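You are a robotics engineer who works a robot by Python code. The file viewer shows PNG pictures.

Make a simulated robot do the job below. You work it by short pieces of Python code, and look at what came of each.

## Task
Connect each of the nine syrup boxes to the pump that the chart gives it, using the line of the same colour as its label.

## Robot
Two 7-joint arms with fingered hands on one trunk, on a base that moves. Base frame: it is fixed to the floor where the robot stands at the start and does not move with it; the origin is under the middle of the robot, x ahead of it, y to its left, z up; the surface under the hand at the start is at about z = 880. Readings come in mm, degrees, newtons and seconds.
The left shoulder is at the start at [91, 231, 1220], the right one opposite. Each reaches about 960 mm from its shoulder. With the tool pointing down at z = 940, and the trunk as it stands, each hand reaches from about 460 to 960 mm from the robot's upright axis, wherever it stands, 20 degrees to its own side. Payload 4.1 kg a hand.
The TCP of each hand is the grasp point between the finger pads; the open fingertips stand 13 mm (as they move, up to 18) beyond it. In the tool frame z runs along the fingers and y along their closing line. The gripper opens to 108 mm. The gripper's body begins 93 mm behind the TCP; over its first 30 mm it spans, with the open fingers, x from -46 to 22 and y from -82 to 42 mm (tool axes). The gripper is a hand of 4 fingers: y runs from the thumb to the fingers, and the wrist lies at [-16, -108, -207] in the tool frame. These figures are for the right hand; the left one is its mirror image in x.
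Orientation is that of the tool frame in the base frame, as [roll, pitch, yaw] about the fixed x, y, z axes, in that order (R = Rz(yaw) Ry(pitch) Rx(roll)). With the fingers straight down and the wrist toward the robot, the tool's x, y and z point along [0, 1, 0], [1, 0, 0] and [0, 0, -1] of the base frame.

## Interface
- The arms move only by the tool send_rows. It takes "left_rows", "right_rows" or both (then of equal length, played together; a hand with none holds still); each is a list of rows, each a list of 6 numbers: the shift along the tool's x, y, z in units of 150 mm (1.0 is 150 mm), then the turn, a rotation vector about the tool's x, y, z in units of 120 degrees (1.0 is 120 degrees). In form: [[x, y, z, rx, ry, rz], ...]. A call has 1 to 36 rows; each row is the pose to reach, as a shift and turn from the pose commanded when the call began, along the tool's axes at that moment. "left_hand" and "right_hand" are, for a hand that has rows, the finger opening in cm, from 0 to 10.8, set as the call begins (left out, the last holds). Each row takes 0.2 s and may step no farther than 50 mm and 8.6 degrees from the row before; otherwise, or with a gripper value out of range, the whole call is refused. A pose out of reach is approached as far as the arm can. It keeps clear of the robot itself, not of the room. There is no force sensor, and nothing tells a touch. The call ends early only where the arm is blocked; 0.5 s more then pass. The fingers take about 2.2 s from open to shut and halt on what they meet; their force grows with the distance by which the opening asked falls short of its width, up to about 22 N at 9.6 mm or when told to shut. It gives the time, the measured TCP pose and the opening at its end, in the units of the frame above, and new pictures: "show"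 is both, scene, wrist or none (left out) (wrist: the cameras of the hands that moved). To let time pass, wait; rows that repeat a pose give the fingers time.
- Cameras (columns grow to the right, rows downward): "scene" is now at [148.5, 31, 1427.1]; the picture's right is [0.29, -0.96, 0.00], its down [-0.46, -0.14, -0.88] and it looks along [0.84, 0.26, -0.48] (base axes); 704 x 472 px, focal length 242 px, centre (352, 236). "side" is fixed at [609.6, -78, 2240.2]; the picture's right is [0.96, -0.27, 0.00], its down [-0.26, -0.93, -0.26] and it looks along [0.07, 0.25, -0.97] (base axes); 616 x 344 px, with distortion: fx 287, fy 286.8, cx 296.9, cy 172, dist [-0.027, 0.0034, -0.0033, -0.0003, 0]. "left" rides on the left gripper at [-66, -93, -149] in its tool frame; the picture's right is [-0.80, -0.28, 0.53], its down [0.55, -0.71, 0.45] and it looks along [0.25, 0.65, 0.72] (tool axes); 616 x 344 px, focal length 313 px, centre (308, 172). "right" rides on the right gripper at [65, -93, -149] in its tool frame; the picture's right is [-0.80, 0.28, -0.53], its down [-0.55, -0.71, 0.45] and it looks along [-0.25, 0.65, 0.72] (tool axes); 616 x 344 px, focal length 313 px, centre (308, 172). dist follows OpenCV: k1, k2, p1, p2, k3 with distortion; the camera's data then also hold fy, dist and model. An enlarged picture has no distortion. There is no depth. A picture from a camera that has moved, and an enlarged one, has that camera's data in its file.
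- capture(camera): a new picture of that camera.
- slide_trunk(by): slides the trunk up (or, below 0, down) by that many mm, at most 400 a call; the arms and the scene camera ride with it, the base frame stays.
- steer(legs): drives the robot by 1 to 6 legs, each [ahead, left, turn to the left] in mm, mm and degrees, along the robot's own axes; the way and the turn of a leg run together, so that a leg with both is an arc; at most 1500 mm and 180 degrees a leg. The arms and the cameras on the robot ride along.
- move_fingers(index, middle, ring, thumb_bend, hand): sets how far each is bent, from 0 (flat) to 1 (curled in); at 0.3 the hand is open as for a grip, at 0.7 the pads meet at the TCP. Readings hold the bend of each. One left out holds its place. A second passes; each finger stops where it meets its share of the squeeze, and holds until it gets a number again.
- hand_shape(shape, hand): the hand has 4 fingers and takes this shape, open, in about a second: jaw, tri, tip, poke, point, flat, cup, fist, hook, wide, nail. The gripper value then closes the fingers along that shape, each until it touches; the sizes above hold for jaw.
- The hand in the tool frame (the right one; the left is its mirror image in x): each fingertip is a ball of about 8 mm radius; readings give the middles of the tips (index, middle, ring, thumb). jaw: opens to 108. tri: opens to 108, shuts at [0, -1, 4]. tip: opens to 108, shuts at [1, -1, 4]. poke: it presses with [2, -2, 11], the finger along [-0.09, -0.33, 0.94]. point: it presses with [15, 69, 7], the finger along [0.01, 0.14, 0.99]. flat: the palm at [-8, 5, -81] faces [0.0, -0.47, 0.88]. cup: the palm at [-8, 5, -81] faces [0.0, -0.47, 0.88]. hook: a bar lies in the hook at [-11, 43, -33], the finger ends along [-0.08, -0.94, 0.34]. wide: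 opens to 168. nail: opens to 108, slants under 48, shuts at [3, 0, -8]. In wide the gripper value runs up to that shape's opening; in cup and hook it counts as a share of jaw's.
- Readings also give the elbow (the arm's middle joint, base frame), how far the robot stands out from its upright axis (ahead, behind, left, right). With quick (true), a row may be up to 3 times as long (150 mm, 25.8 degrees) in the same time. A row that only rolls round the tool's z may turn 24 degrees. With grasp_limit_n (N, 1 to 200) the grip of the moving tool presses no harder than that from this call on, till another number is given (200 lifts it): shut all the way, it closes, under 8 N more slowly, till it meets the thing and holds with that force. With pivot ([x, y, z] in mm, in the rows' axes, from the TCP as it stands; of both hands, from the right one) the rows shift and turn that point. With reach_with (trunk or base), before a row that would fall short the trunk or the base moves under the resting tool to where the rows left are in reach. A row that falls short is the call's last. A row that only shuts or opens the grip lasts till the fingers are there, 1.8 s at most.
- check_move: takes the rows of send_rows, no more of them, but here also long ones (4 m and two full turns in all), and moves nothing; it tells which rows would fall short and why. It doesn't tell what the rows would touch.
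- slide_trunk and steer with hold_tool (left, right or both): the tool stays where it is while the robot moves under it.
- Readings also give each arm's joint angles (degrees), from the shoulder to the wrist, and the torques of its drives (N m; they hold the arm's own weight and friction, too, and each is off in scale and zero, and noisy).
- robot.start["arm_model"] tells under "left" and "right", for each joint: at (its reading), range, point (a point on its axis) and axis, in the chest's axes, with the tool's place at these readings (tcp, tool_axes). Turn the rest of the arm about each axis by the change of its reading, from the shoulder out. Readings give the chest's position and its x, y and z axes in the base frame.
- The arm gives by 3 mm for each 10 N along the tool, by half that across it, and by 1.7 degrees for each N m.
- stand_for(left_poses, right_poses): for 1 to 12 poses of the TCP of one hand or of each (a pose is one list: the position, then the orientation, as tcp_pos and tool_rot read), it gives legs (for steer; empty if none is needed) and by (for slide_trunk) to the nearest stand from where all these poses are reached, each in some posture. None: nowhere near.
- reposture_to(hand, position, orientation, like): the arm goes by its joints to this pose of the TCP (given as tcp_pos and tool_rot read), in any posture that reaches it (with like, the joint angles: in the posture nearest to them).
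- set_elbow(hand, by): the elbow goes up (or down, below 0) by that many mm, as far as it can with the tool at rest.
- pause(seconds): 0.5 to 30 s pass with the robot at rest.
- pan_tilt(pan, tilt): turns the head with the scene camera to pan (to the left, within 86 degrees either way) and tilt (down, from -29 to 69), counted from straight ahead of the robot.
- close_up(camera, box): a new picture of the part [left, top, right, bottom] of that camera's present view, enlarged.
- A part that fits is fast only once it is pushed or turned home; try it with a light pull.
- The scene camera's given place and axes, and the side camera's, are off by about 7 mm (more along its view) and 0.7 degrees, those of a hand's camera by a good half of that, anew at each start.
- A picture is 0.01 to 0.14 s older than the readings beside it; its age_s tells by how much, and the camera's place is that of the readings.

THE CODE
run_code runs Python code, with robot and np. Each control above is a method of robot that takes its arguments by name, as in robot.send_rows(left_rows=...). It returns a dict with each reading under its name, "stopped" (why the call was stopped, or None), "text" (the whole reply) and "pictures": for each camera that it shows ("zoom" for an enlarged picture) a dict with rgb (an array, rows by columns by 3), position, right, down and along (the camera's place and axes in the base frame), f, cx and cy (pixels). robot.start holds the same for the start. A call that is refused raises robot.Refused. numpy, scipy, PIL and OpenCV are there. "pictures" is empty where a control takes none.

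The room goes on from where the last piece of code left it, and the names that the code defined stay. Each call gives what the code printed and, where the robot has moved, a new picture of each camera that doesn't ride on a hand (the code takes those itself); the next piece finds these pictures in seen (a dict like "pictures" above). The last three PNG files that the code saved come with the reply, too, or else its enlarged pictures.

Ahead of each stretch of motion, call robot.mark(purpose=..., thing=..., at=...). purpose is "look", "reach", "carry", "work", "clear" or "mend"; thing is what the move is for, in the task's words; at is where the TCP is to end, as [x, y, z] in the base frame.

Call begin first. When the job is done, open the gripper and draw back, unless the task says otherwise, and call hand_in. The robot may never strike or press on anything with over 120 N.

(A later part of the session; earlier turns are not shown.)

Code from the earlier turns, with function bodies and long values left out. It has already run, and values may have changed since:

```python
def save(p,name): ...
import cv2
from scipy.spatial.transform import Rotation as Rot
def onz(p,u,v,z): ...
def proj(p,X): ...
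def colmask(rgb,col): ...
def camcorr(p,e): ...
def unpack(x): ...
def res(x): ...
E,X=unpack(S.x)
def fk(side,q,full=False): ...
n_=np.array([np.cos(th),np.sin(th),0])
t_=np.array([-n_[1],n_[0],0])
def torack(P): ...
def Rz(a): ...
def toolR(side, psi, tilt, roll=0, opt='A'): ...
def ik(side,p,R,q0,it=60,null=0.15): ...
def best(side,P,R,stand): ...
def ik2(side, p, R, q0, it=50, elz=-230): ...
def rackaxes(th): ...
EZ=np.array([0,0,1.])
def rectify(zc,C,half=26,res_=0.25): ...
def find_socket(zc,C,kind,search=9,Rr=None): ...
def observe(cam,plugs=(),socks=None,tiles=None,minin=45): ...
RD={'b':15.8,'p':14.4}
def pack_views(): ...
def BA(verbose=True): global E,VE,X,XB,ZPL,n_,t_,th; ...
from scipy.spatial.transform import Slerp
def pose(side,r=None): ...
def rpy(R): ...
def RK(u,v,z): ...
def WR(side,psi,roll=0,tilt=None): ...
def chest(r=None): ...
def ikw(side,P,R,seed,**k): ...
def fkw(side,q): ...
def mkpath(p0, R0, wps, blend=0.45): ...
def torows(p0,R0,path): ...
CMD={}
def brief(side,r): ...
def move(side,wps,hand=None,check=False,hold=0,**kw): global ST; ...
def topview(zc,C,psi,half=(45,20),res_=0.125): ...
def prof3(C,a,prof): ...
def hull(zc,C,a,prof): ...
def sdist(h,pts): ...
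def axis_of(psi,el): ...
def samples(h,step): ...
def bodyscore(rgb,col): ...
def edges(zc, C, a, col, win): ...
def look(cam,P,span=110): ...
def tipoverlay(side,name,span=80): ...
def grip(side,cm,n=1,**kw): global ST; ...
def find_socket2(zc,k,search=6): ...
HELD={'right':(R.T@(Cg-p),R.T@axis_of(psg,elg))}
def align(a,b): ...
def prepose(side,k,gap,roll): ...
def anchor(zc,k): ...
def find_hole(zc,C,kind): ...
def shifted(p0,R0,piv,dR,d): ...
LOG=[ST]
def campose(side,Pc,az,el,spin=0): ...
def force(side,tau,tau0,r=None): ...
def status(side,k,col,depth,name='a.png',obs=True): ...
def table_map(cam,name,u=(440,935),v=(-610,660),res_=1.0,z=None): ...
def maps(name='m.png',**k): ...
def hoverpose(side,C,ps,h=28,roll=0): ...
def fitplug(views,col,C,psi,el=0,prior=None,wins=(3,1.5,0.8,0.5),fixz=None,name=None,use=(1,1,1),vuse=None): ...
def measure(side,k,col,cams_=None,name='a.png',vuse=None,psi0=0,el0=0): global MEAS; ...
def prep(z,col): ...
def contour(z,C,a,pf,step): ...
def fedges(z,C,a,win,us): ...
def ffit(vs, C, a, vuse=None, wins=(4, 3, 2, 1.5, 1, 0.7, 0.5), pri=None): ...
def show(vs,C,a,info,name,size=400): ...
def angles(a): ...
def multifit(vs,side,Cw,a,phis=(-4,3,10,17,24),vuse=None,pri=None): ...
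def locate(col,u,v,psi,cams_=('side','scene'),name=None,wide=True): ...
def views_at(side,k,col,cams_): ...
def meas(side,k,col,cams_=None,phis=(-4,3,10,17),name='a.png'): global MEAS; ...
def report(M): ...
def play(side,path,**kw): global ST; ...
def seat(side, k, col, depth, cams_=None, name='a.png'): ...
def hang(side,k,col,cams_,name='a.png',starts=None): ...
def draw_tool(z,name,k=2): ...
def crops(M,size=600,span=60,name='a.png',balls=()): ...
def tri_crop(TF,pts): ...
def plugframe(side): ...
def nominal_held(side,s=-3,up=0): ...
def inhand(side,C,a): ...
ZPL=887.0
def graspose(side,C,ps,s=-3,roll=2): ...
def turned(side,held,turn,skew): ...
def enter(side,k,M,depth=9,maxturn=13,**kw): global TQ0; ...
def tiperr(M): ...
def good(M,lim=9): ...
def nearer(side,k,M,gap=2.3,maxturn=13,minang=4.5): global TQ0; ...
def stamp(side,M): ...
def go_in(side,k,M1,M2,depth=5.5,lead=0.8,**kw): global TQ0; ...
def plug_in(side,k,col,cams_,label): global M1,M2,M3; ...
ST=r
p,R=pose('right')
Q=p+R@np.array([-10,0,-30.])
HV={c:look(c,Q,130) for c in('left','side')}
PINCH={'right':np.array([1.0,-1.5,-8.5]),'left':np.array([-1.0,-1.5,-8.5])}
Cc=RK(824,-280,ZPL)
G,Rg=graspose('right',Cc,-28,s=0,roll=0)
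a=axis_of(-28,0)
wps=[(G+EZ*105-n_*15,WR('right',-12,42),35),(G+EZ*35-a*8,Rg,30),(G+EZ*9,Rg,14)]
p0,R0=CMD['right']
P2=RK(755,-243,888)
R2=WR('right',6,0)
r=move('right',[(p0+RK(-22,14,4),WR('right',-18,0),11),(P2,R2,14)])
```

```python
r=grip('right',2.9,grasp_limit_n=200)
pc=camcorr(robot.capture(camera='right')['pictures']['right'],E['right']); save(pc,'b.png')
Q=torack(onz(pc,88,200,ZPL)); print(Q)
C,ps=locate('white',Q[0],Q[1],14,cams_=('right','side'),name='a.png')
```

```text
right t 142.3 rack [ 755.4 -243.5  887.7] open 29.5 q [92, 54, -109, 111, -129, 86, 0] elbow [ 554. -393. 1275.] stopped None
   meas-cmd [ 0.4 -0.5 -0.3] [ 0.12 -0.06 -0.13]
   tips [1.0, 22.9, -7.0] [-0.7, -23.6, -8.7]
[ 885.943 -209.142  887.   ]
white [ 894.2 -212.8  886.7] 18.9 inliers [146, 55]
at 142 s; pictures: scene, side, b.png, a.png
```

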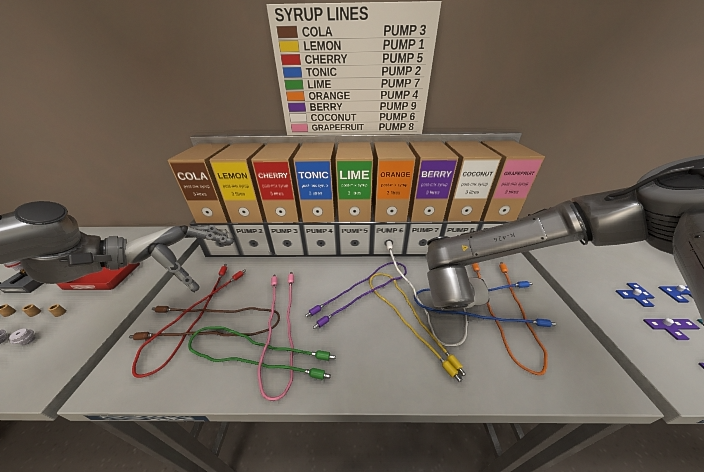

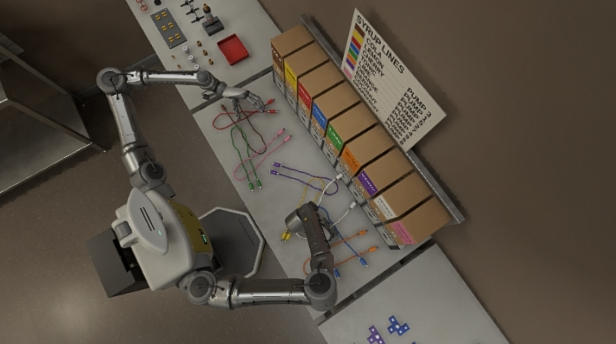

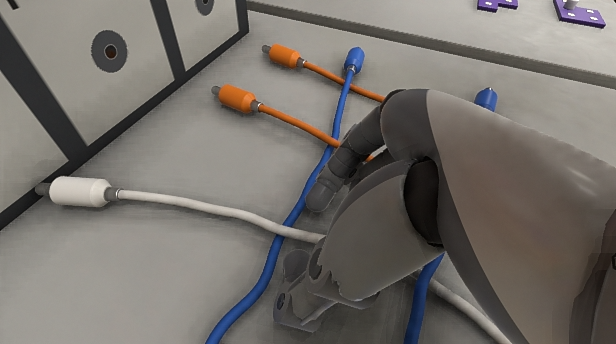

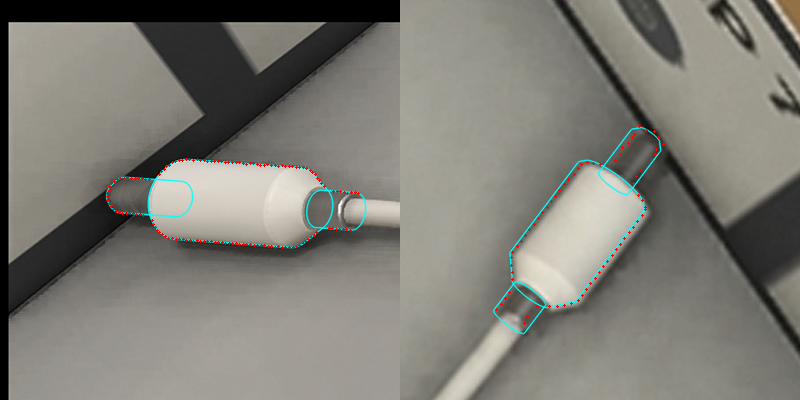

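```python
ZG=880.5
G,Rg=graspose('right',C,ps,s=-5,roll=0); p0,R0=CMD['right']; a=axis_of(ps,0); G=G-t_*0.5
robot.mark(purpose='reach',thing='second white plug (coconut)',at=G.round().tolist())
r=move('right',[(p0+a*20+EZ*32,Rg,22),(G-a*25+EZ*36,Rg,35),(G+EZ*18-a*1,Rg,18),(G,Rg,7)]); TQ0=r['right_joint torques']
save(look('right',C,90),'b.png')
r=grip('right',0.0,n=5); LOG.append(r)
vs=[prep(look(cam,C,80),'white') for cam in('right','side')]
Cg,ag,inl,info=ffit(vs,C,a); print(torack(Cg),inl,inhand('right',Cg,ag)); show(vs,Cg,ag,info,'a.png',size=600)
save(look('left',C,90),'c.png')
```

```text
right t 144.8 rack [ 893.4 -215.6  881.9] open 30.1 q [90, 48, -107, 86, -130, 67, -23] elbow [ 576. -359. 1258.] stopped None
   meas-cmd [-0.  -0.4  1.7] [-0.32  0.01 -0.09]
right t 146.3 rack [ 893.1 -215.6  880.9] open 14.2 q [90, 48, -107, 86, -130, 67, -23] elbow [ 578. -359. 1259.] stopped None
   meas-cmd [-0.3 -0.4  0.7] [-0.38  0.09 -0.19]
   tips [1.8, 14.0, -7.6] [0.7, -14.0, -9.9]
[ 894.488 -213.917  886.15 ] [98, 47] vs pinch along,up,y [ 5.5 -2.5  0.4] turned 0.2 skew -1.8
at 146 s; pictures: scene, side, b.png, a.png, c.png
```

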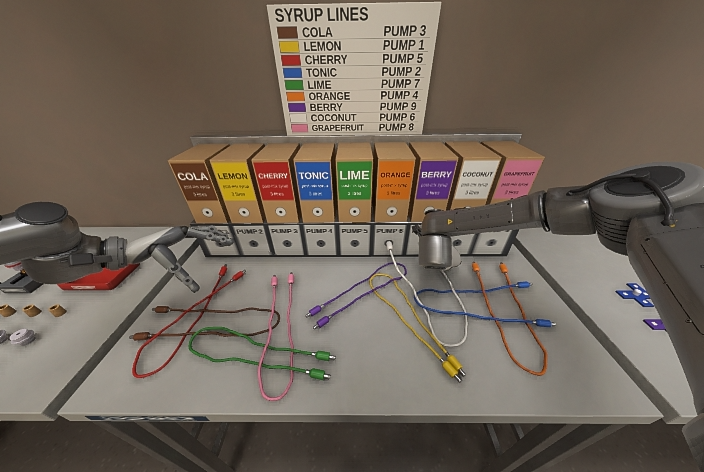

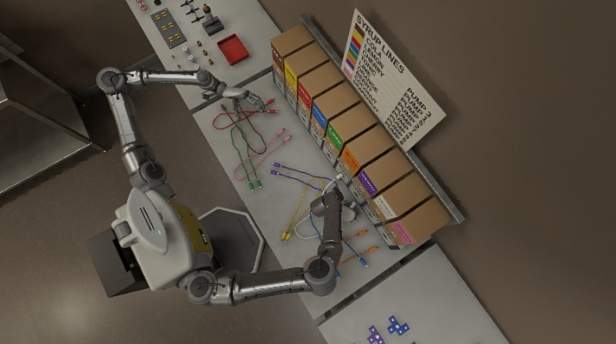

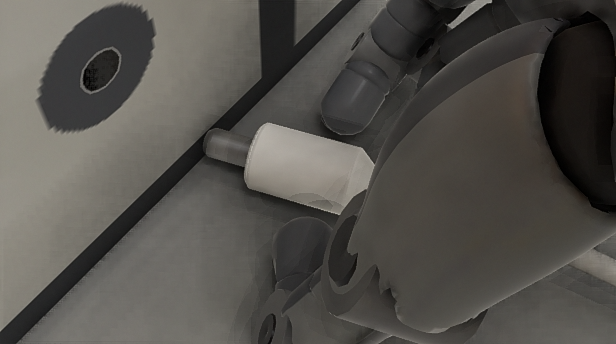

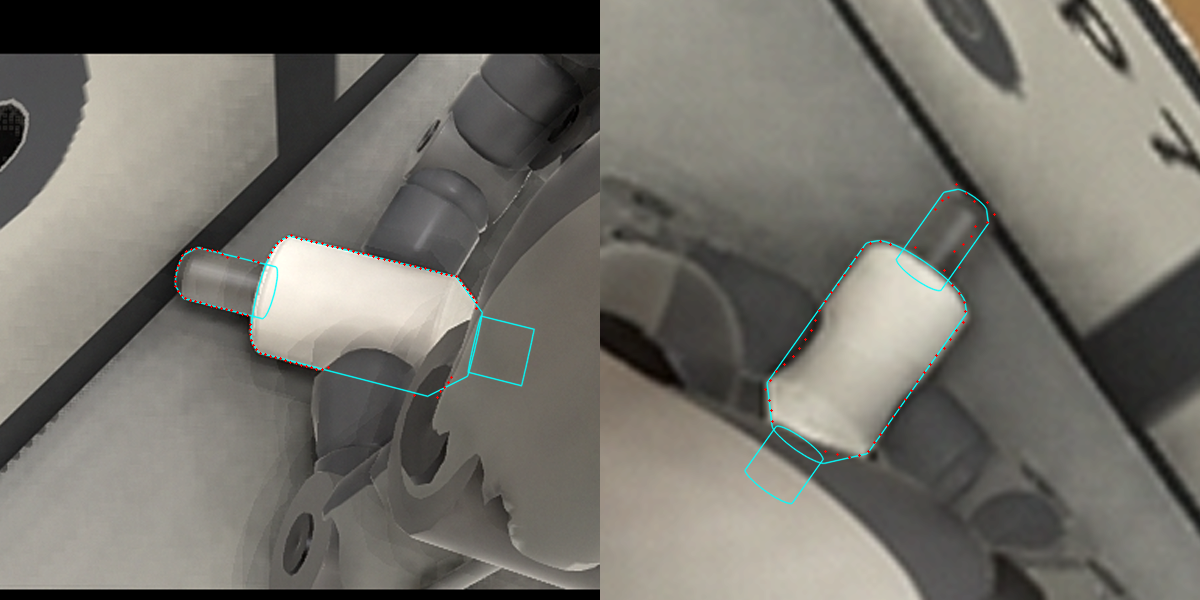

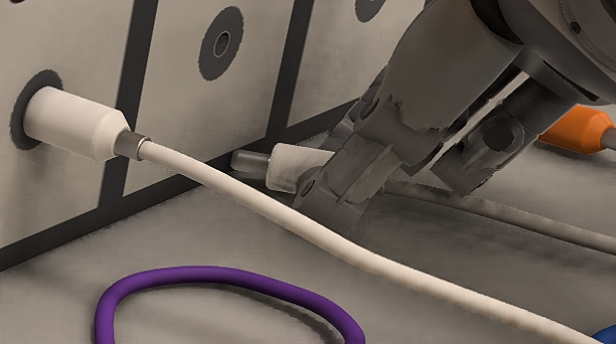

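```python
p,R=pose('right'); HELD['right']=(R.T@(Cg-p),R.T@ag)
def watch(side,col,cams_,name=None,anch=None):
    p,R=pose(side); c,a_=HELD[side]; Cw=p+R@c; vs=[]
    for cam in cams_:
        z=look(cam,Cw+n_*10,110)
        if anch and cam!=side:
            f=find_socket(z,X[anch],anch[0],search=9)
            if f is not None and f['inl']>=26:
                d0=X[anch]-z['position']; d1=f['P']-z['position']; A=align(d1/np.linalg.norm(d1),d0/np.linalg.norm(d0))
                for b in('right','down','along'): z[b]=A@z[b]
        vs.append(prep(z,col))
    C,a,inl,info=multifit(vs,side,Cw,R@a_,phis=(-3,0,6,12)); HELD[side]=(R.T@(C-p),R.T@a)
    print('t',ST['time_s'],inl,inhand(side,C,a),ST[side+'_opening'],ST[side+'_fingertips'][::3])
    if name: show(vs,C,a,info,name)
    return C,a
p0,R0=CMD['right']
robot.mark(purpose='carry',thing='second white plug to the coconut box',at=(X['b8']-n_*20).round().tolist())
r=move('right',[(p0+RK(-8,0,22),R0,10),(p0+RK(-14,-18,55),WR('right',8,12),16)])
watch('right','white',['right','side','left'],'a.png',anch='p7')
ST=robot.pause(seconds=2)
watch('right','white',['right','side','left'],'b.png',anch='p7')
```

```text
right t 147.9 rack [ 879.8 -232.7  936.5] open 13.5 q [93, 56, -102, 88, -117, 68, -23] elbow [ 551. -398. 1287.] stopped None
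   meas-cmd [0.3 0.4 1.3] [-0.06  0.    0.18]
t 147.9 [99, 25, 113] vs pinch along,up,y [ 4.5 -2.6 -0.4] turned 0.2 skew -2.3 13.5 [[2.9, 13.9, -7.1], [0.7, -14.0, -9.9]]
t 149.9 [92, 22, 114] vs pinch along,up,y [ 4.2 -2.  -0.5] turned 0.4 skew -3.0 14.3 [[2.9, 13.9, -7.1], [0.7, -14.0, -9.9]]
at 150 s; pictures: scene, side, a.png, b.png
```

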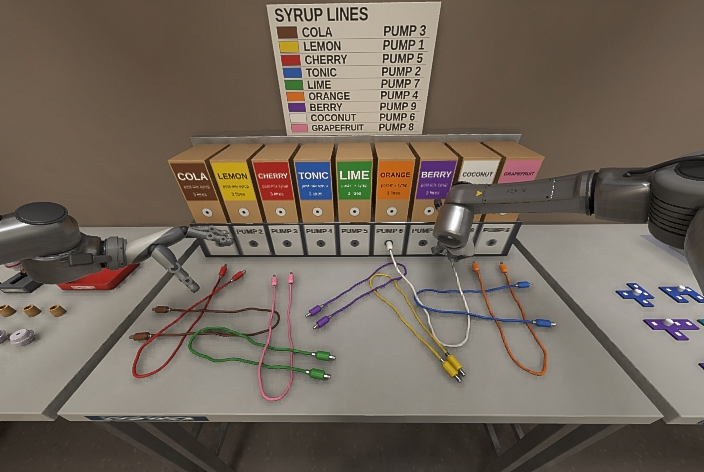

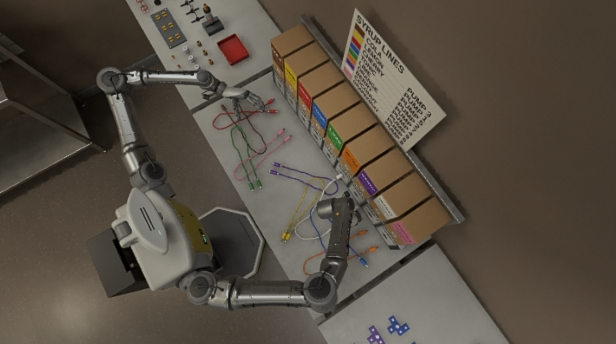

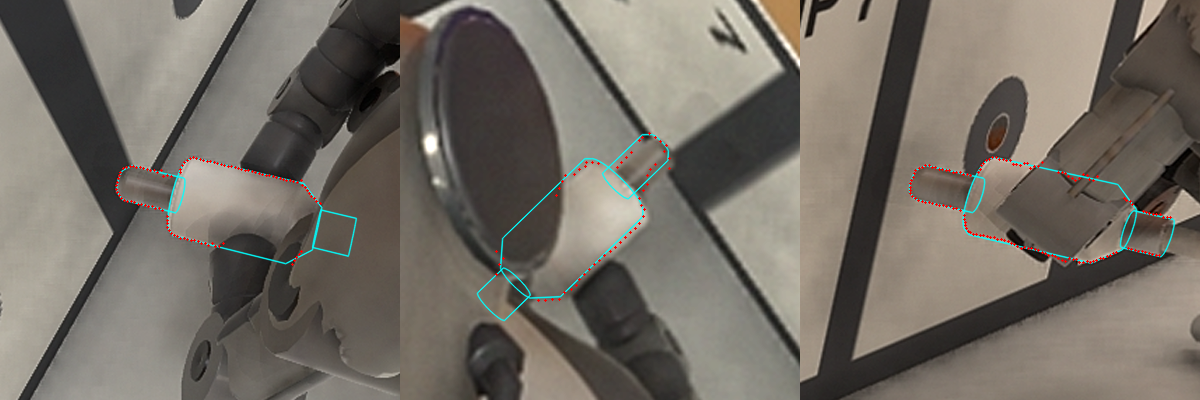

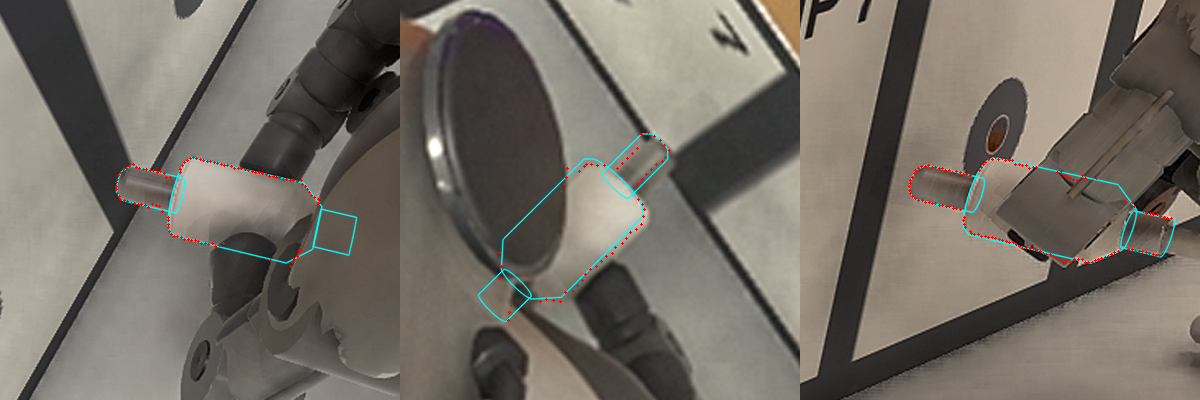

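```python
c_,A_=chest(); _,_,pts,axs=fk('right',ST['right_joint angles'],True); Wc=A_@pts[5]+c_; ax6=A_@axs[5]; p,R=pose('right'); print('j6 axis in tool',R.T@ax6)
zs=look('side',Wc,300); zl=look('left',Wc,300)
Pi,Ri=prepose('right','b8',8,40); p0,R0=CMD['right']
r=move('right',[(Pi-n_*12-EZ*25,Ri,32),(Pi,Ri,16)]); LOG.append(r); print(r['right_fingertips'][::3])
plug_in('right','b8','white',['right','side','left','scene'],'push the white plug into the coconut box')
T=[]
for z in(zs,zl):
    im=z['rgb'].copy()
    for L in range(-120,121,20): cv2.circle(im,tuple(int(v) for v in proj(z,Wc+ax6*L)),3 if L==0 else 2,(0,255,0) if L>0 else(255,0,0),-1)
    T.append(im)
WRIST=np.hstack(T)
```

```text
j6 axis in tool [-0.92  -0.313  0.237]
right t 152.3 rack [ 886.2 -291.3 1051.9] open 13.2 q [91, 71, -91, 79, -86, 63, -40] elbow [ 480. -474. 1306.] stopped None
   meas-cmd [-0.1 -0.4 -0.1] [-0.24  0.02  0.07]
[[2.3, 13.7, -7.6], [0.8, -14.7, -9.2]]
right t 153.5 rack [ 888.8 -288.7 1052.9] open 13.5 q [92, 66, -91, 68, -79, 74, -49] elbow [ 507. -448. 1303.] stopped None
   meas-cmd [-0.5  0.2  0. ] [-0.07  0.13 -0.16]
   tips [[2.3, 13.7, -7.6], [0.8, -14.7, -9.2]] force [-0.6 -0.4  0.7]
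['right[-3.3  1.6]/72', 'side[-0.  -0.2]/41', 'left[3.9 3. ]/72', 'scene dropped']
tip-socket [-6.8 -2.3  5.2] yaw,pitch [-0.5 10.9] inl [61, 44, 120] vs pinch along,up,y [ 6.1 -1.1  0.8] turned 9.3 skew -9.5
['right unanchored', 'side[ 0.2 -0.7]/50', 'left[3.1 3.1]/67', 'scene dropped']
tip-socket [-5.2 -3.1  3.4] yaw,pitch [-9.3  4.8] inl [88, 33, 123] vs pinch along,up,y [ 4.  -1.3 -0.2] turned 18.8 skew -5.4
ff None
Traceback (most recent call last):
  File "code84", line 12, in <module>
    WRIST=np.hstack(T)
ValueError: all the input array dimensions except for the concatenation axis must match exactly, but along dimension 0, the array at index 0 has size 346 and the array at index 1 has size 344
at 154 s; pictures: scene, side, a.png, b.png
```

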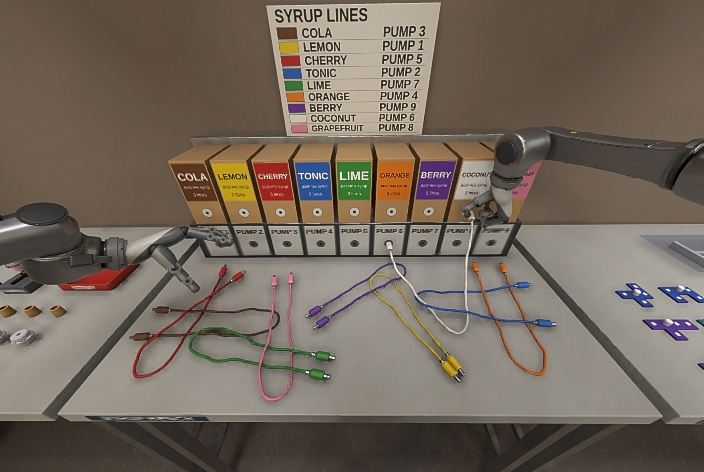

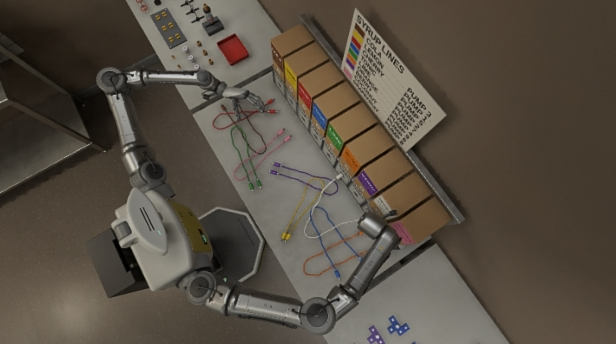

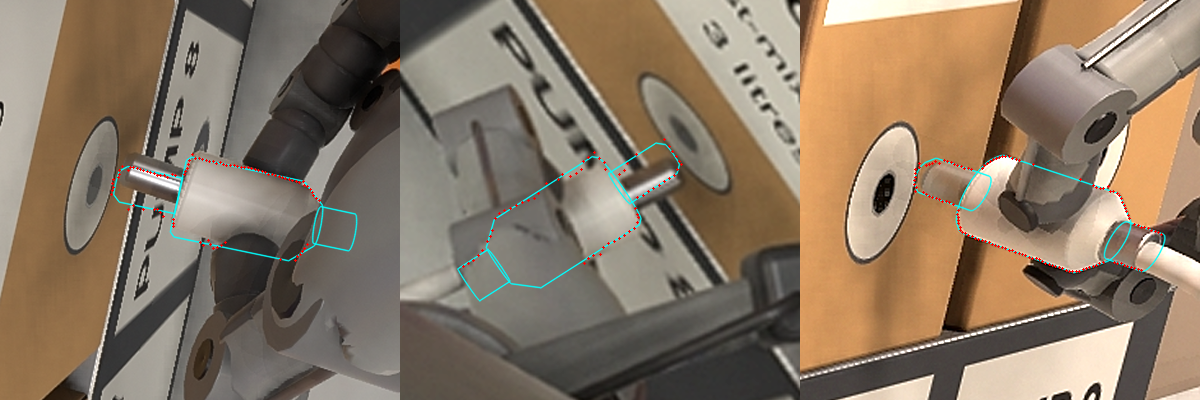

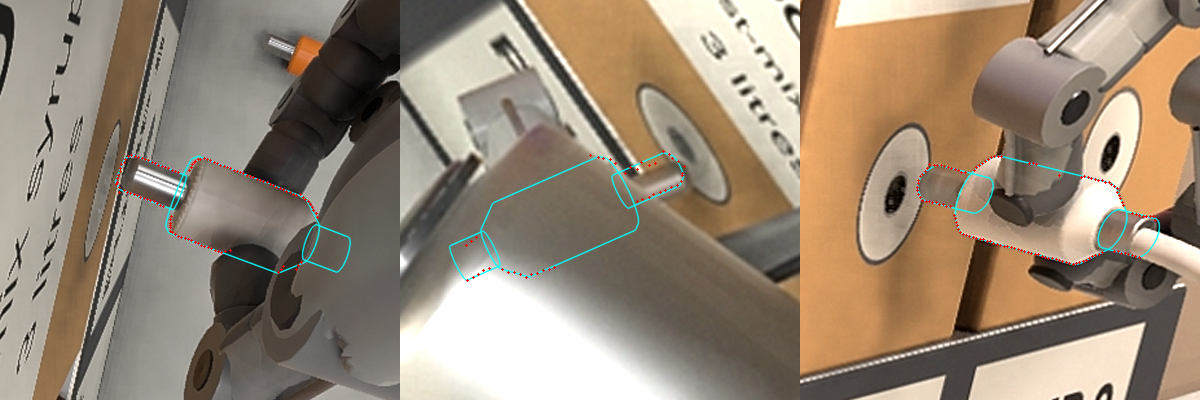

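```python
def ffit(vs,C,a,vuse=None,wins=(4,3,2,1.5,1,.7,.5),pri=None):
    vuse=vuse or [z.get('use',(1,1,1)) for z in vs]; C0,a0=C.copy(),a.copy(); vs=[dict(z) for z in vs]
    lo=[i for i,z in enumerate(vs) if z.get('loose')]; nx=5+2*len(lo); sh=np.zeros((len(vs),2))
    for win in wins:
        b=np.cross(a,EZ); b/=np.linalg.norm(b); c=np.cross(a,b); Js=[];rs=[];info=[];cnt=[]
        for i,(z,us) in enumerate(zip(vs,vuse)):
            e,sc,cs=fedges(z,C,a,win,us); info.append((e,sc,cs,z))
            if e is None: cnt.append(np.zeros(0)+9); continue
            P3,P,N,d,w,_=e; q=P3-z['position']; dep=q@z['along']
            gx=(z['f']*z['right'][None]-(P[:,:1]-z['cx'])*z['along'][None])/dep[:,None]; gy=(z['f']*z['down'][None]-(P[:,1:]-z['cy'])*z['along'][None])/dep[:,None]
            g=N[:,:1]*gx+N[:,1:]*gy; ww=w/sc/(0.15+0.5/sc); Jv=np.zeros((len(d),nx))
            Jv[:,:5]=np.c_[g,(g*np.cross(b,P3-C)).sum(1),(g*np.cross(c,P3-C)).sum(1)]
            if i in lo: j=5+2*lo.index(i); Jv[:,j:j+2]=N*sc
            Js.append(Jv*ww[:,None]); rs.append(d*ww); cnt.append(d*ww)
        J=np.vstack(Js); r=np.concatenate(rs); Jp=[];rp=[]; da=np.c_[np.cross(b,a),np.cross(c,a)]; Z=np.zeros(nx-5)
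        for dv in np.eye(3): Jp+=[np.r_[dv,0,0,Z]/8,np.r_[0,0,0,dv@da,Z]/0.2]; rp+=[dv@(C0-C)/8,dv@(a0-a)/0.2]
        for dv,pt,sg in pri or []:
            if pt is not None: Jp.append(np.r_[dv,0,0,Z]/sg); rp.append(dv@(pt-C)/sg)
            else: Jp.append(np.r_[0,0,0,dv@da,Z]/sg); rp.append(-dv@a/sg)
        for m,i in enumerate(lo):
            for k in(0,1): Jp.append(np.eye(nx)[5+2*m+k]/vs[i]['loose']); rp.append(-sh[i,k]/vs[i]['loose'])
        Jp,rp=np.array(Jp),np.array(rp); x=np.zeros(nx)
        for it in range(4):
            e_=r-J@x; cc=max(1,win*1.5)*np.where(e_<0,0.6,1); W=0.2/(1+(e_/cc)**2)
            x=np.linalg.solve(J.T@(J*W[:,None])+Jp.T@Jp,J.T@(W*r)+Jp.T@rp)
        C=C+x[:3]; a=Rot.from_rotvec(b*x[3]+c*x[4]).apply(a)
        for m,i in enumerate(lo): d=x[5+2*m:7+2*m]; sh[i]+=d; vs[i]['cx']+=d[0]*info[i][1]; vs[i]['cy']+=d[1]*info[i][1]
    return C,a,[int((np.abs(r_)<1).sum()) for r_ in cnt],info
_show=show
def show(vs,C,a,info,name,size=400): _show([i[3] for i in info],C,a,[i[:3] for i in info],name,size)
USE={}
def anchored(cam,side,k,col,P,span=100):
    z=look(cam,P,span); f=find_socket(z,X[k],k[0],search=9)
    if f is not None and f['inl']>=(26 if cam=='side' else 36) and abs(f['r']-RD[k[0]])<1.0:
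        d0=X[k]-z['position']; d1=f['P']-z['position']; A=align(d1/np.linalg.norm(d1),d0/np.linalg.norm(d0))
        for b in('right','down','along'): z[b]=A@z[b]
        txt='%s%s/%d'%(cam,f['c'].round(1),f['inl']); z['loose']=0.5 if cam==side else None
    else: txt=cam+' loose'; z['loose']={'side':0.4,'scene':0.6,side:1.2}.get(cam,2.5)
    if cam in USE: z['use']=USE[cam]
    return prep(z,col),txt
def views_at(side,k,col,cams_):
    p,R=pose(side); c,a_=HELD[side]; Cw=p+R@c
    o=[anchored(cam,side,k,col,Cw+n_*18) for cam in cams_]; return [x[0] for x in o],Cw,R@a_,[x[1] for x in o]
def hang(side,k,col,cams_,name='a.png',starts=None):
    o=[anchored(cam,side,k,col,X[k]-n_*17,110) for cam in cams_]; vs=[x[0] for x in o]; out=[]
    for ps,el,dep in starts:
        a=axis_of(ps,el); out.append(ffit(vs,X[k]-a*(29-dep),a,vuse=[(1,0,1) if z.get('use',(1,))[0] else(0,1,0) for z in vs],wins=(4,3,2,1.5,1,.7,.5)))
    C,a,inl,info=max(out,key=lambda o:sum(o[2])); p,R=pose(side); HELD[side]=(R.T@(C-p),R.T@a)
    return dict(C=C,a=a,inl=inl,vs=vs,info=info,used=[x[1] for x in o],txt=inhand(side,C,a),k=k,name=name)
def lever(side,k,M,Rn,depth=6.5,**kw):
    # swing the pinch point onto the socket's axis about the tip, turning the hand to Rn
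    p0,R0=CMD[side]; p,R=pose(side); Pp=p+R@PINCH[side]; a=M['a']; s=(Pp-M['C'])@a; Q=M['C']+a*s; loc=R.T@(Q-p); L=29-s
    dep=(M['C']+a*29-X[k])@n_; sl=Slerp([0,1],Rot.from_matrix([R0,Rn])); V=Rot.from_matrix(align(a,n_)).as_rotvec()
    N=max(2,int(np.ceil(np.degrees(np.linalg.norm(V))/5))); path=[]
    for f in np.linspace(0,1,N+1)[1:]:
        Rf=sl(f).as_matrix(); af=Rot.from_rotvec(V*f).apply(a); d=max(dep,1.5)+1.0+1.5*f
        path.append((X[k]-af*(L-d)-Rf@loc+(p0-p)*(1-f*0.5),Rf))
    Pe,Re=path[-1]
    if depth>d+0.5: path+=[(Pe+n_*(depth-d),Re)]
    return play(side,path,**kw)
cams3=['right','side','left']; USE={'side':(0,1,0)}
Mb=meas('right','b8','white',cams3,phis=(0,5,10,15),name='a.png'); Mb['at']=pose('right')[1].T@Mb['a']; Mc=Md=None
if good(Mb,14):
    r=nearer('right','b8',Mb,gap=2.5,minang=99); Mb['t']=r['time_s']-1.0
    Mc=stamp('right',meas('right','b8','white',cams3,phis=(0,4),name='b.png'))
    if good(Mc,3.5) and Mc['a']@n_>np.cos(np.radians(26)):
        go_in('right','b8',Mb,Mc,depth=2.8)
        Md=hang('right','b8','white',cams3,starts=[(*angles(Mc['a']),d) for d in(0,3)],name='c.png')
report(Mb)
if Mc: report(Mc); print(Mc.get('ff'))
if Md: report(Md)
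```

```text
right t 157.5 rack [ 892.7 -281.2 1045. ] open 14.1 q [92, 65, -91, 67, -79, 74, -48] elbow [ 512. -441. 1299.] stopped None
   meas-cmd [-0.8  0.7 -0.7] [-0.07  0.13 -0.16]
   tips [[2.0, 14.1, -8.7], [0.8, -14.0, -8.7]] force [-0.8 -0.3  0.5]
right t 159.1 rack [ 897.8 -278.9 1042.8] open 14.1 q [91, 64, -91, 66, -79, 74, -49] elbow [ 516. -437. 1295.] stopped None
   meas-cmd [-2.   1.  -0.1] [-0.17  0.04 -0.18]
   tips [[3.6, 14.2, -8.8], [1.1, -14.2, -9.4]] force [ 3.7 -0.7 -0.1]
['right loose', 'side[ 0.1 -0.8]/52', 'left[3.8 2.9]/72']
tip-socket [-6.7 -7.   7.2] yaw,pitch [-17.6  12.1] inl [108, 14, 107] vs pinch along,up,y [ 3.9 -1.3 -0.3] turned 29.7 skew -3.5
['right loose', 'side[ 0.4 -0.6]/41', 'left[3.7 3. ]/64']
tip-socket [-3.5 -1.3  2. ] yaw,pitch [-20.3  14.9] inl [101, 14, 100] vs pinch along,up,y [ 3.6  0.1 -0.5] turned 33.5 skew -3.3
[ 0.    -0.821  1.008]
['right loose', 'side loose', 'left[4.4 2.7]/39']
tip-socket [1.3 1.9 0.9] yaw,pitch [-19.5  18.3] inl [65, 13, 89] vs pinch along,up,y [ 3.8 -0.5 -0.5] turned 35.6 skew -5.9
at 159 s; pictures: scene, side, a.png, b.png, c.png
```

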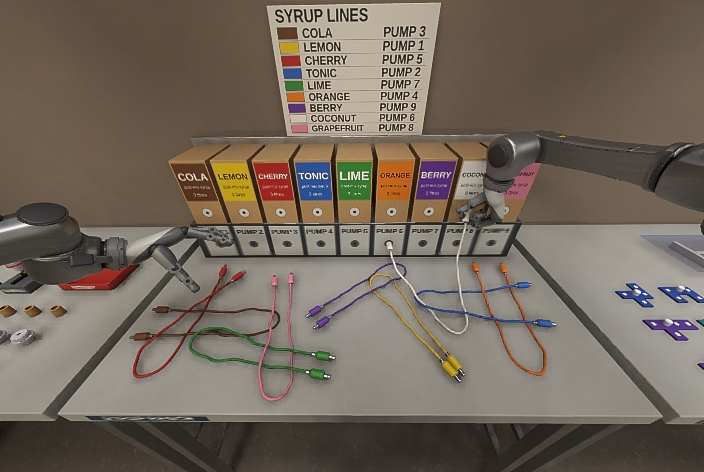

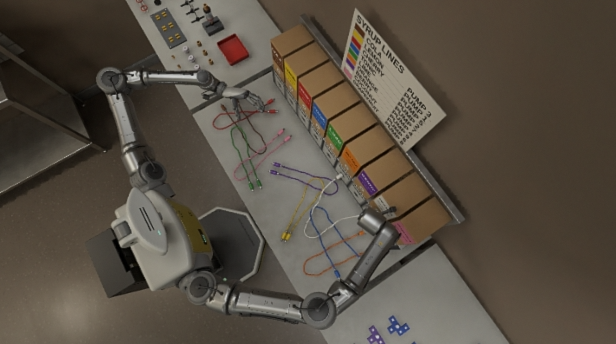

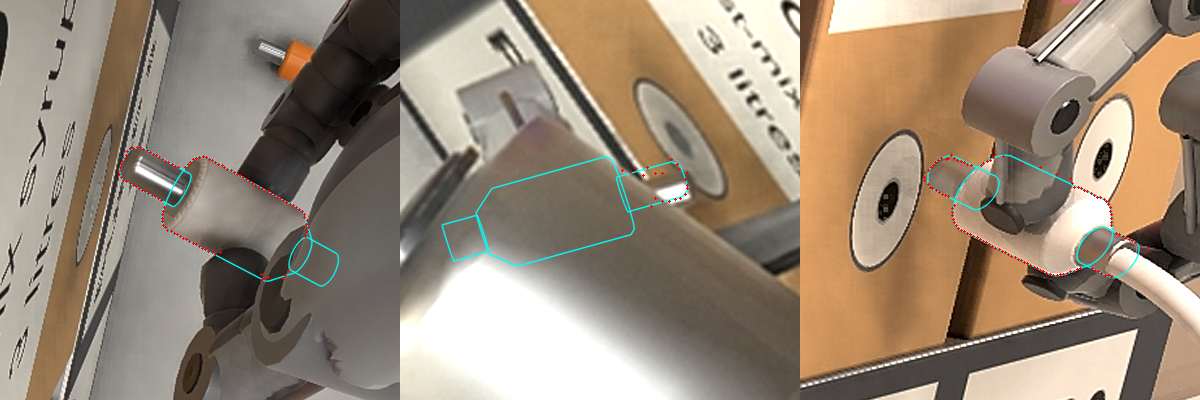

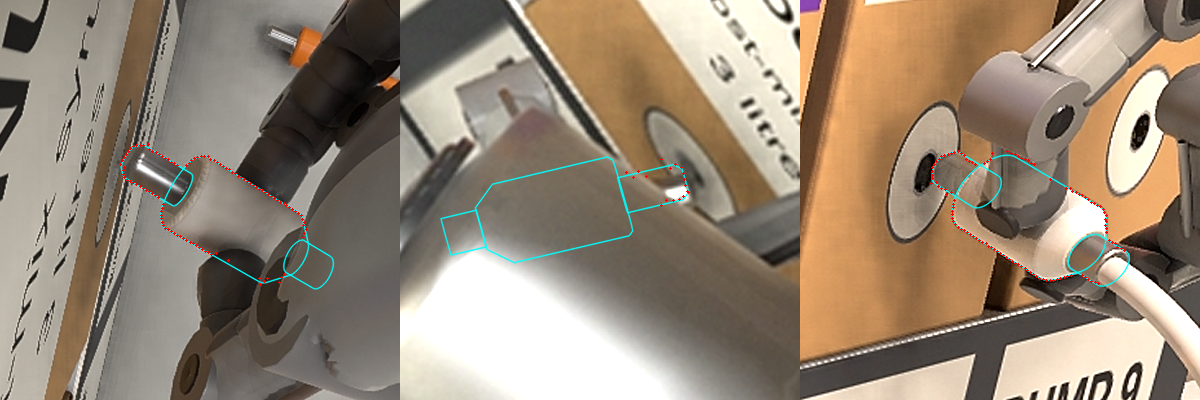

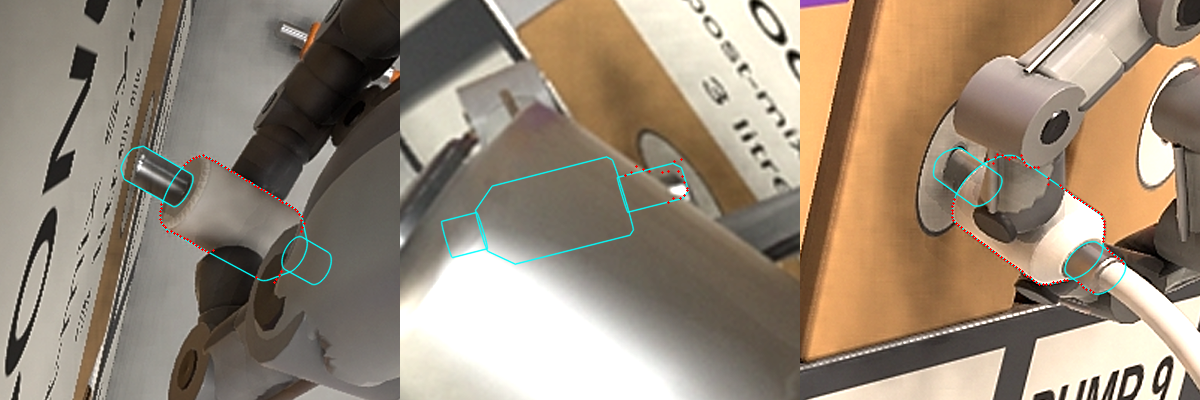

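```python
Md['C']=Md['C']-RK(0,1.0,0.5)
r=lever('right','b8',Md,WR('right',0,45,tilt=33),depth=6.0)
USE={}
Me=hang('right','b8','white',['right','side','left'],starts=[(ps_,el_,d) for d in(1,5) for ps_,el_ in((0,0),(-10,8),(-20,18))],name='a.png'); report(Me)
```

```text
right t 161.0 rack [ 901.2 -287.7 1052.4] open 12.6 q [87, 72, -88, 77, -83, 58, -45] elbow [ 479. -482. 1290.] stopped None
   meas-cmd [-0.1  2.3 -0.8] [-0.16  0.28  0.2 ]
   tips [[2.6, 12.2, -8.6], [1.9, -10.9, -9.2]] force [ 2.2 -1.6  0.2]
['right[-3.1  1.3]/64', 'side[0.2 0. ]/53', 'left[4.3 2.8]/62']
tip-socket [6.3 0.3 0.2] yaw,pitch [3.5 3.9] inl [57, 27, 97] vs pinch along,up,y [ 4.  -0.4  3.9] turned -0.4 skew -5.3
at 161 s; pictures: scene, side, a.png
```

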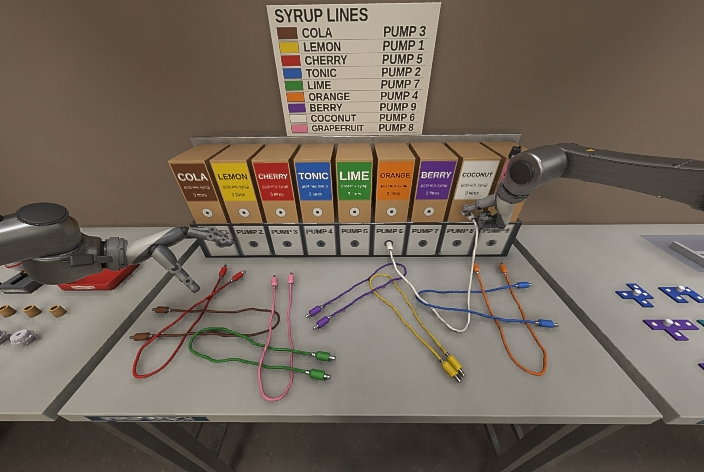

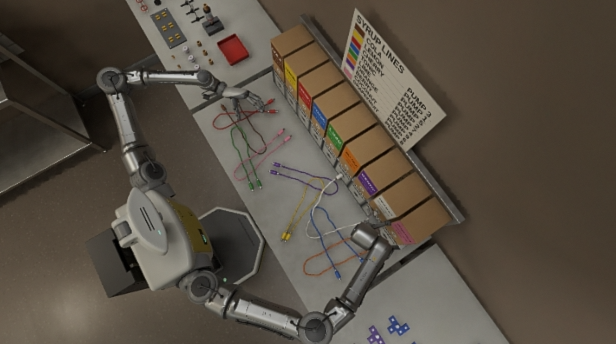

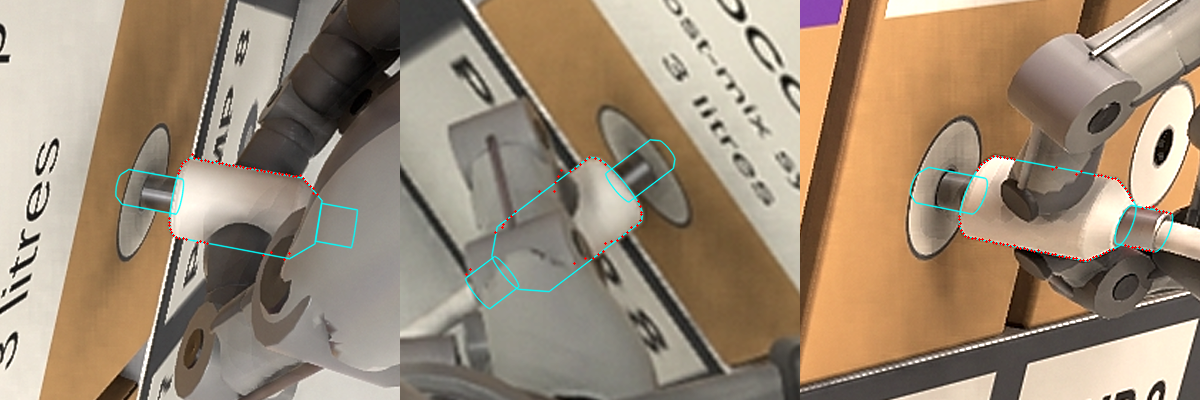

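```python
def push(side,k,M,over=6.5,gain=1.0,**kw):
    p0,R0=CMD[side]; p,R=pose(side); dep=(M['C']+M['a']*29-X[k])@n_; a=M['a']; lat=(a-n_*(a@n_))*(33-dep)*gain
    lag=max(0,(p0-p)@n_-0.5); D=max(14-dep,0)+over-lag; N=max(2,int(np.ceil(D/3.2)))
    return play(side,[(p0+lat+n_*D*f,R0) for f in np.linspace(0,1,N+1)[1:]],**kw)
r=push('right','b8',Me)
Mf=hang('right','b8','white',['right','side','left'],starts=[(0,0,d) for d in(7,10,14)],name='a.png'); report(Mf)
```

```text
right t 163.3 rack [ 909.8 -288.  1053.7] open 11.4 q [87, 70, -88, 74, -83, 58, -46] elbow [ 485. -473. 1288.] stopped None
   meas-cmd [-5.8  0.4 -1.3] [-0.28  0.09 -0.04]
   tips [[4.0, 12.2, -8.3], [1.9, -10.9, -9.2]] force [16.7 -1.5  0.2]
['right[-2.4  2.7]/56', 'side loose', 'left[3.9 0.2]/55']
tip-socket [13.5  0.3  0.3] yaw,pitch [2.3 1.7] inl [54, 27, 97] vs pinch along,up,y [ 2.6 -1.1  3.4] turned -1.3 skew -3.0
at 163 s; pictures: scene, side, a.png
```

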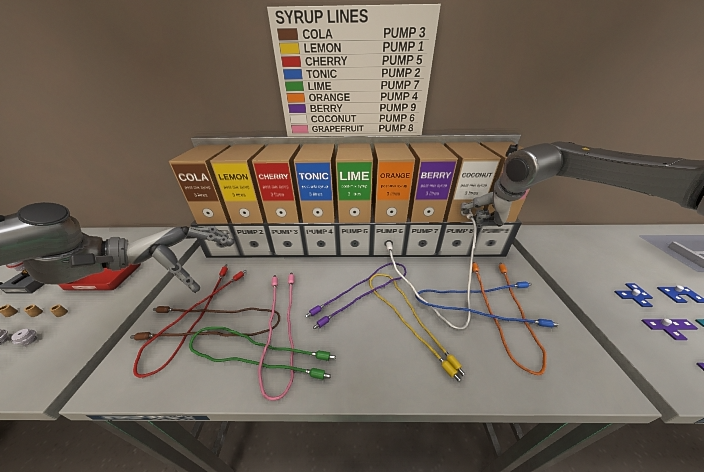

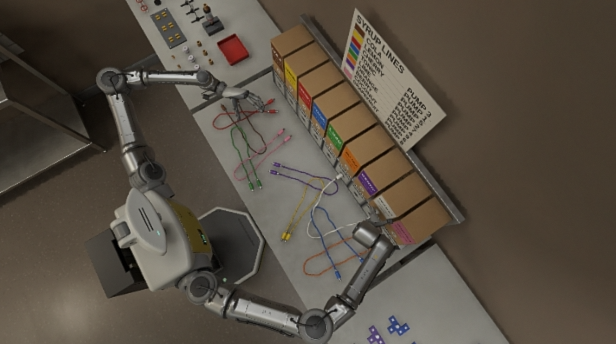

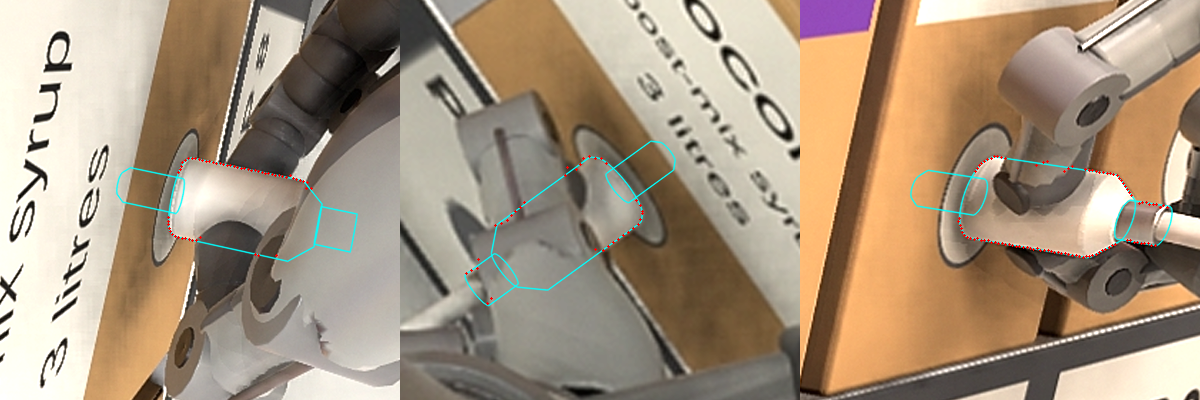

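```python
def tug(side,extra=2.0,pull=1.8):
    p0,R0=CMD[side]; p,R=pose(side); lag=max(0,(p0-p)@n_)
    Pb=p0-n_*(lag+1.0+pull)
    return play(side,([(p0+n_*extra,R0),(p0+n_*extra,R0)] if extra else [])+[((p0+Pb)/2,R0),(Pb,R0)])
r=tug('right')
Mf=hang('right','b8','white',['right','side','left'],starts=[(0,0,d) for d in(10,14)],name='a.png'); report(Mf)
if tiperr(Mf)[0]>12.8:
    robot.mark(purpose='clear',thing='white plug in the coconut box',at=(pose('right')[0]-n_*40).round().tolist())
    r=grip('right',2.9)
    Mf=hang('right','b8','white',['right','side','left'],starts=[(0,0,d) for d in(10,14)],name='b.png'); report(Mf)
maps()
```

```text
right t 164.6 rack [ 909.  -287.5 1054.8] open 10.3 q [87, 71, -88, 76, -83, 58, -45] elbow [ 481. -476. 1290.] stopped None
   meas-cmd [ 2.   0.9 -0.2] [-0.1   0.06  0.04]
   tips [[2.3, 11.7, -7.1], [1.9, -10.9, -9.2]] force [-3.7  0.1  0. ]
['right[-4.1  0.2]/56', 'side[ 0.1 -0.1]/47', 'left[3.1 1.1]/57']
tip-socket [13.4  0.5  0.3] yaw,pitch [2. 2.] inl [57, 25, 99] vs pinch along,up,y [ 3.3 -1.9  4.3] turned -0.9 skew -2.8
right t 166.3 rack [ 906.6 -288.2 1055.7] open 28.7 q [87, 71, -88, 76, -83, 58, -45] elbow [ 480. -475. 1290.] stopped None
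   meas-cmd [-0.4  0.2  0.7] [-0.12 -0.13  0.04]
   tips [1.3, 22.7, -6.9] [-0.2, -22.8, -9.1]
['right[-2.9  0.2]/56', 'side loose', 'left[1.5 2.2]/55']
tip-socket [13.5  0.3  0.3] yaw,pitch [1.7 2.3] inl [83, 31, 102] vs pinch along,up,y [ 5.8 -3.1  4.6] turned -0.6 skew -2.8
at 166 s; pictures: scene, side, a.png, b.png, m.png
```

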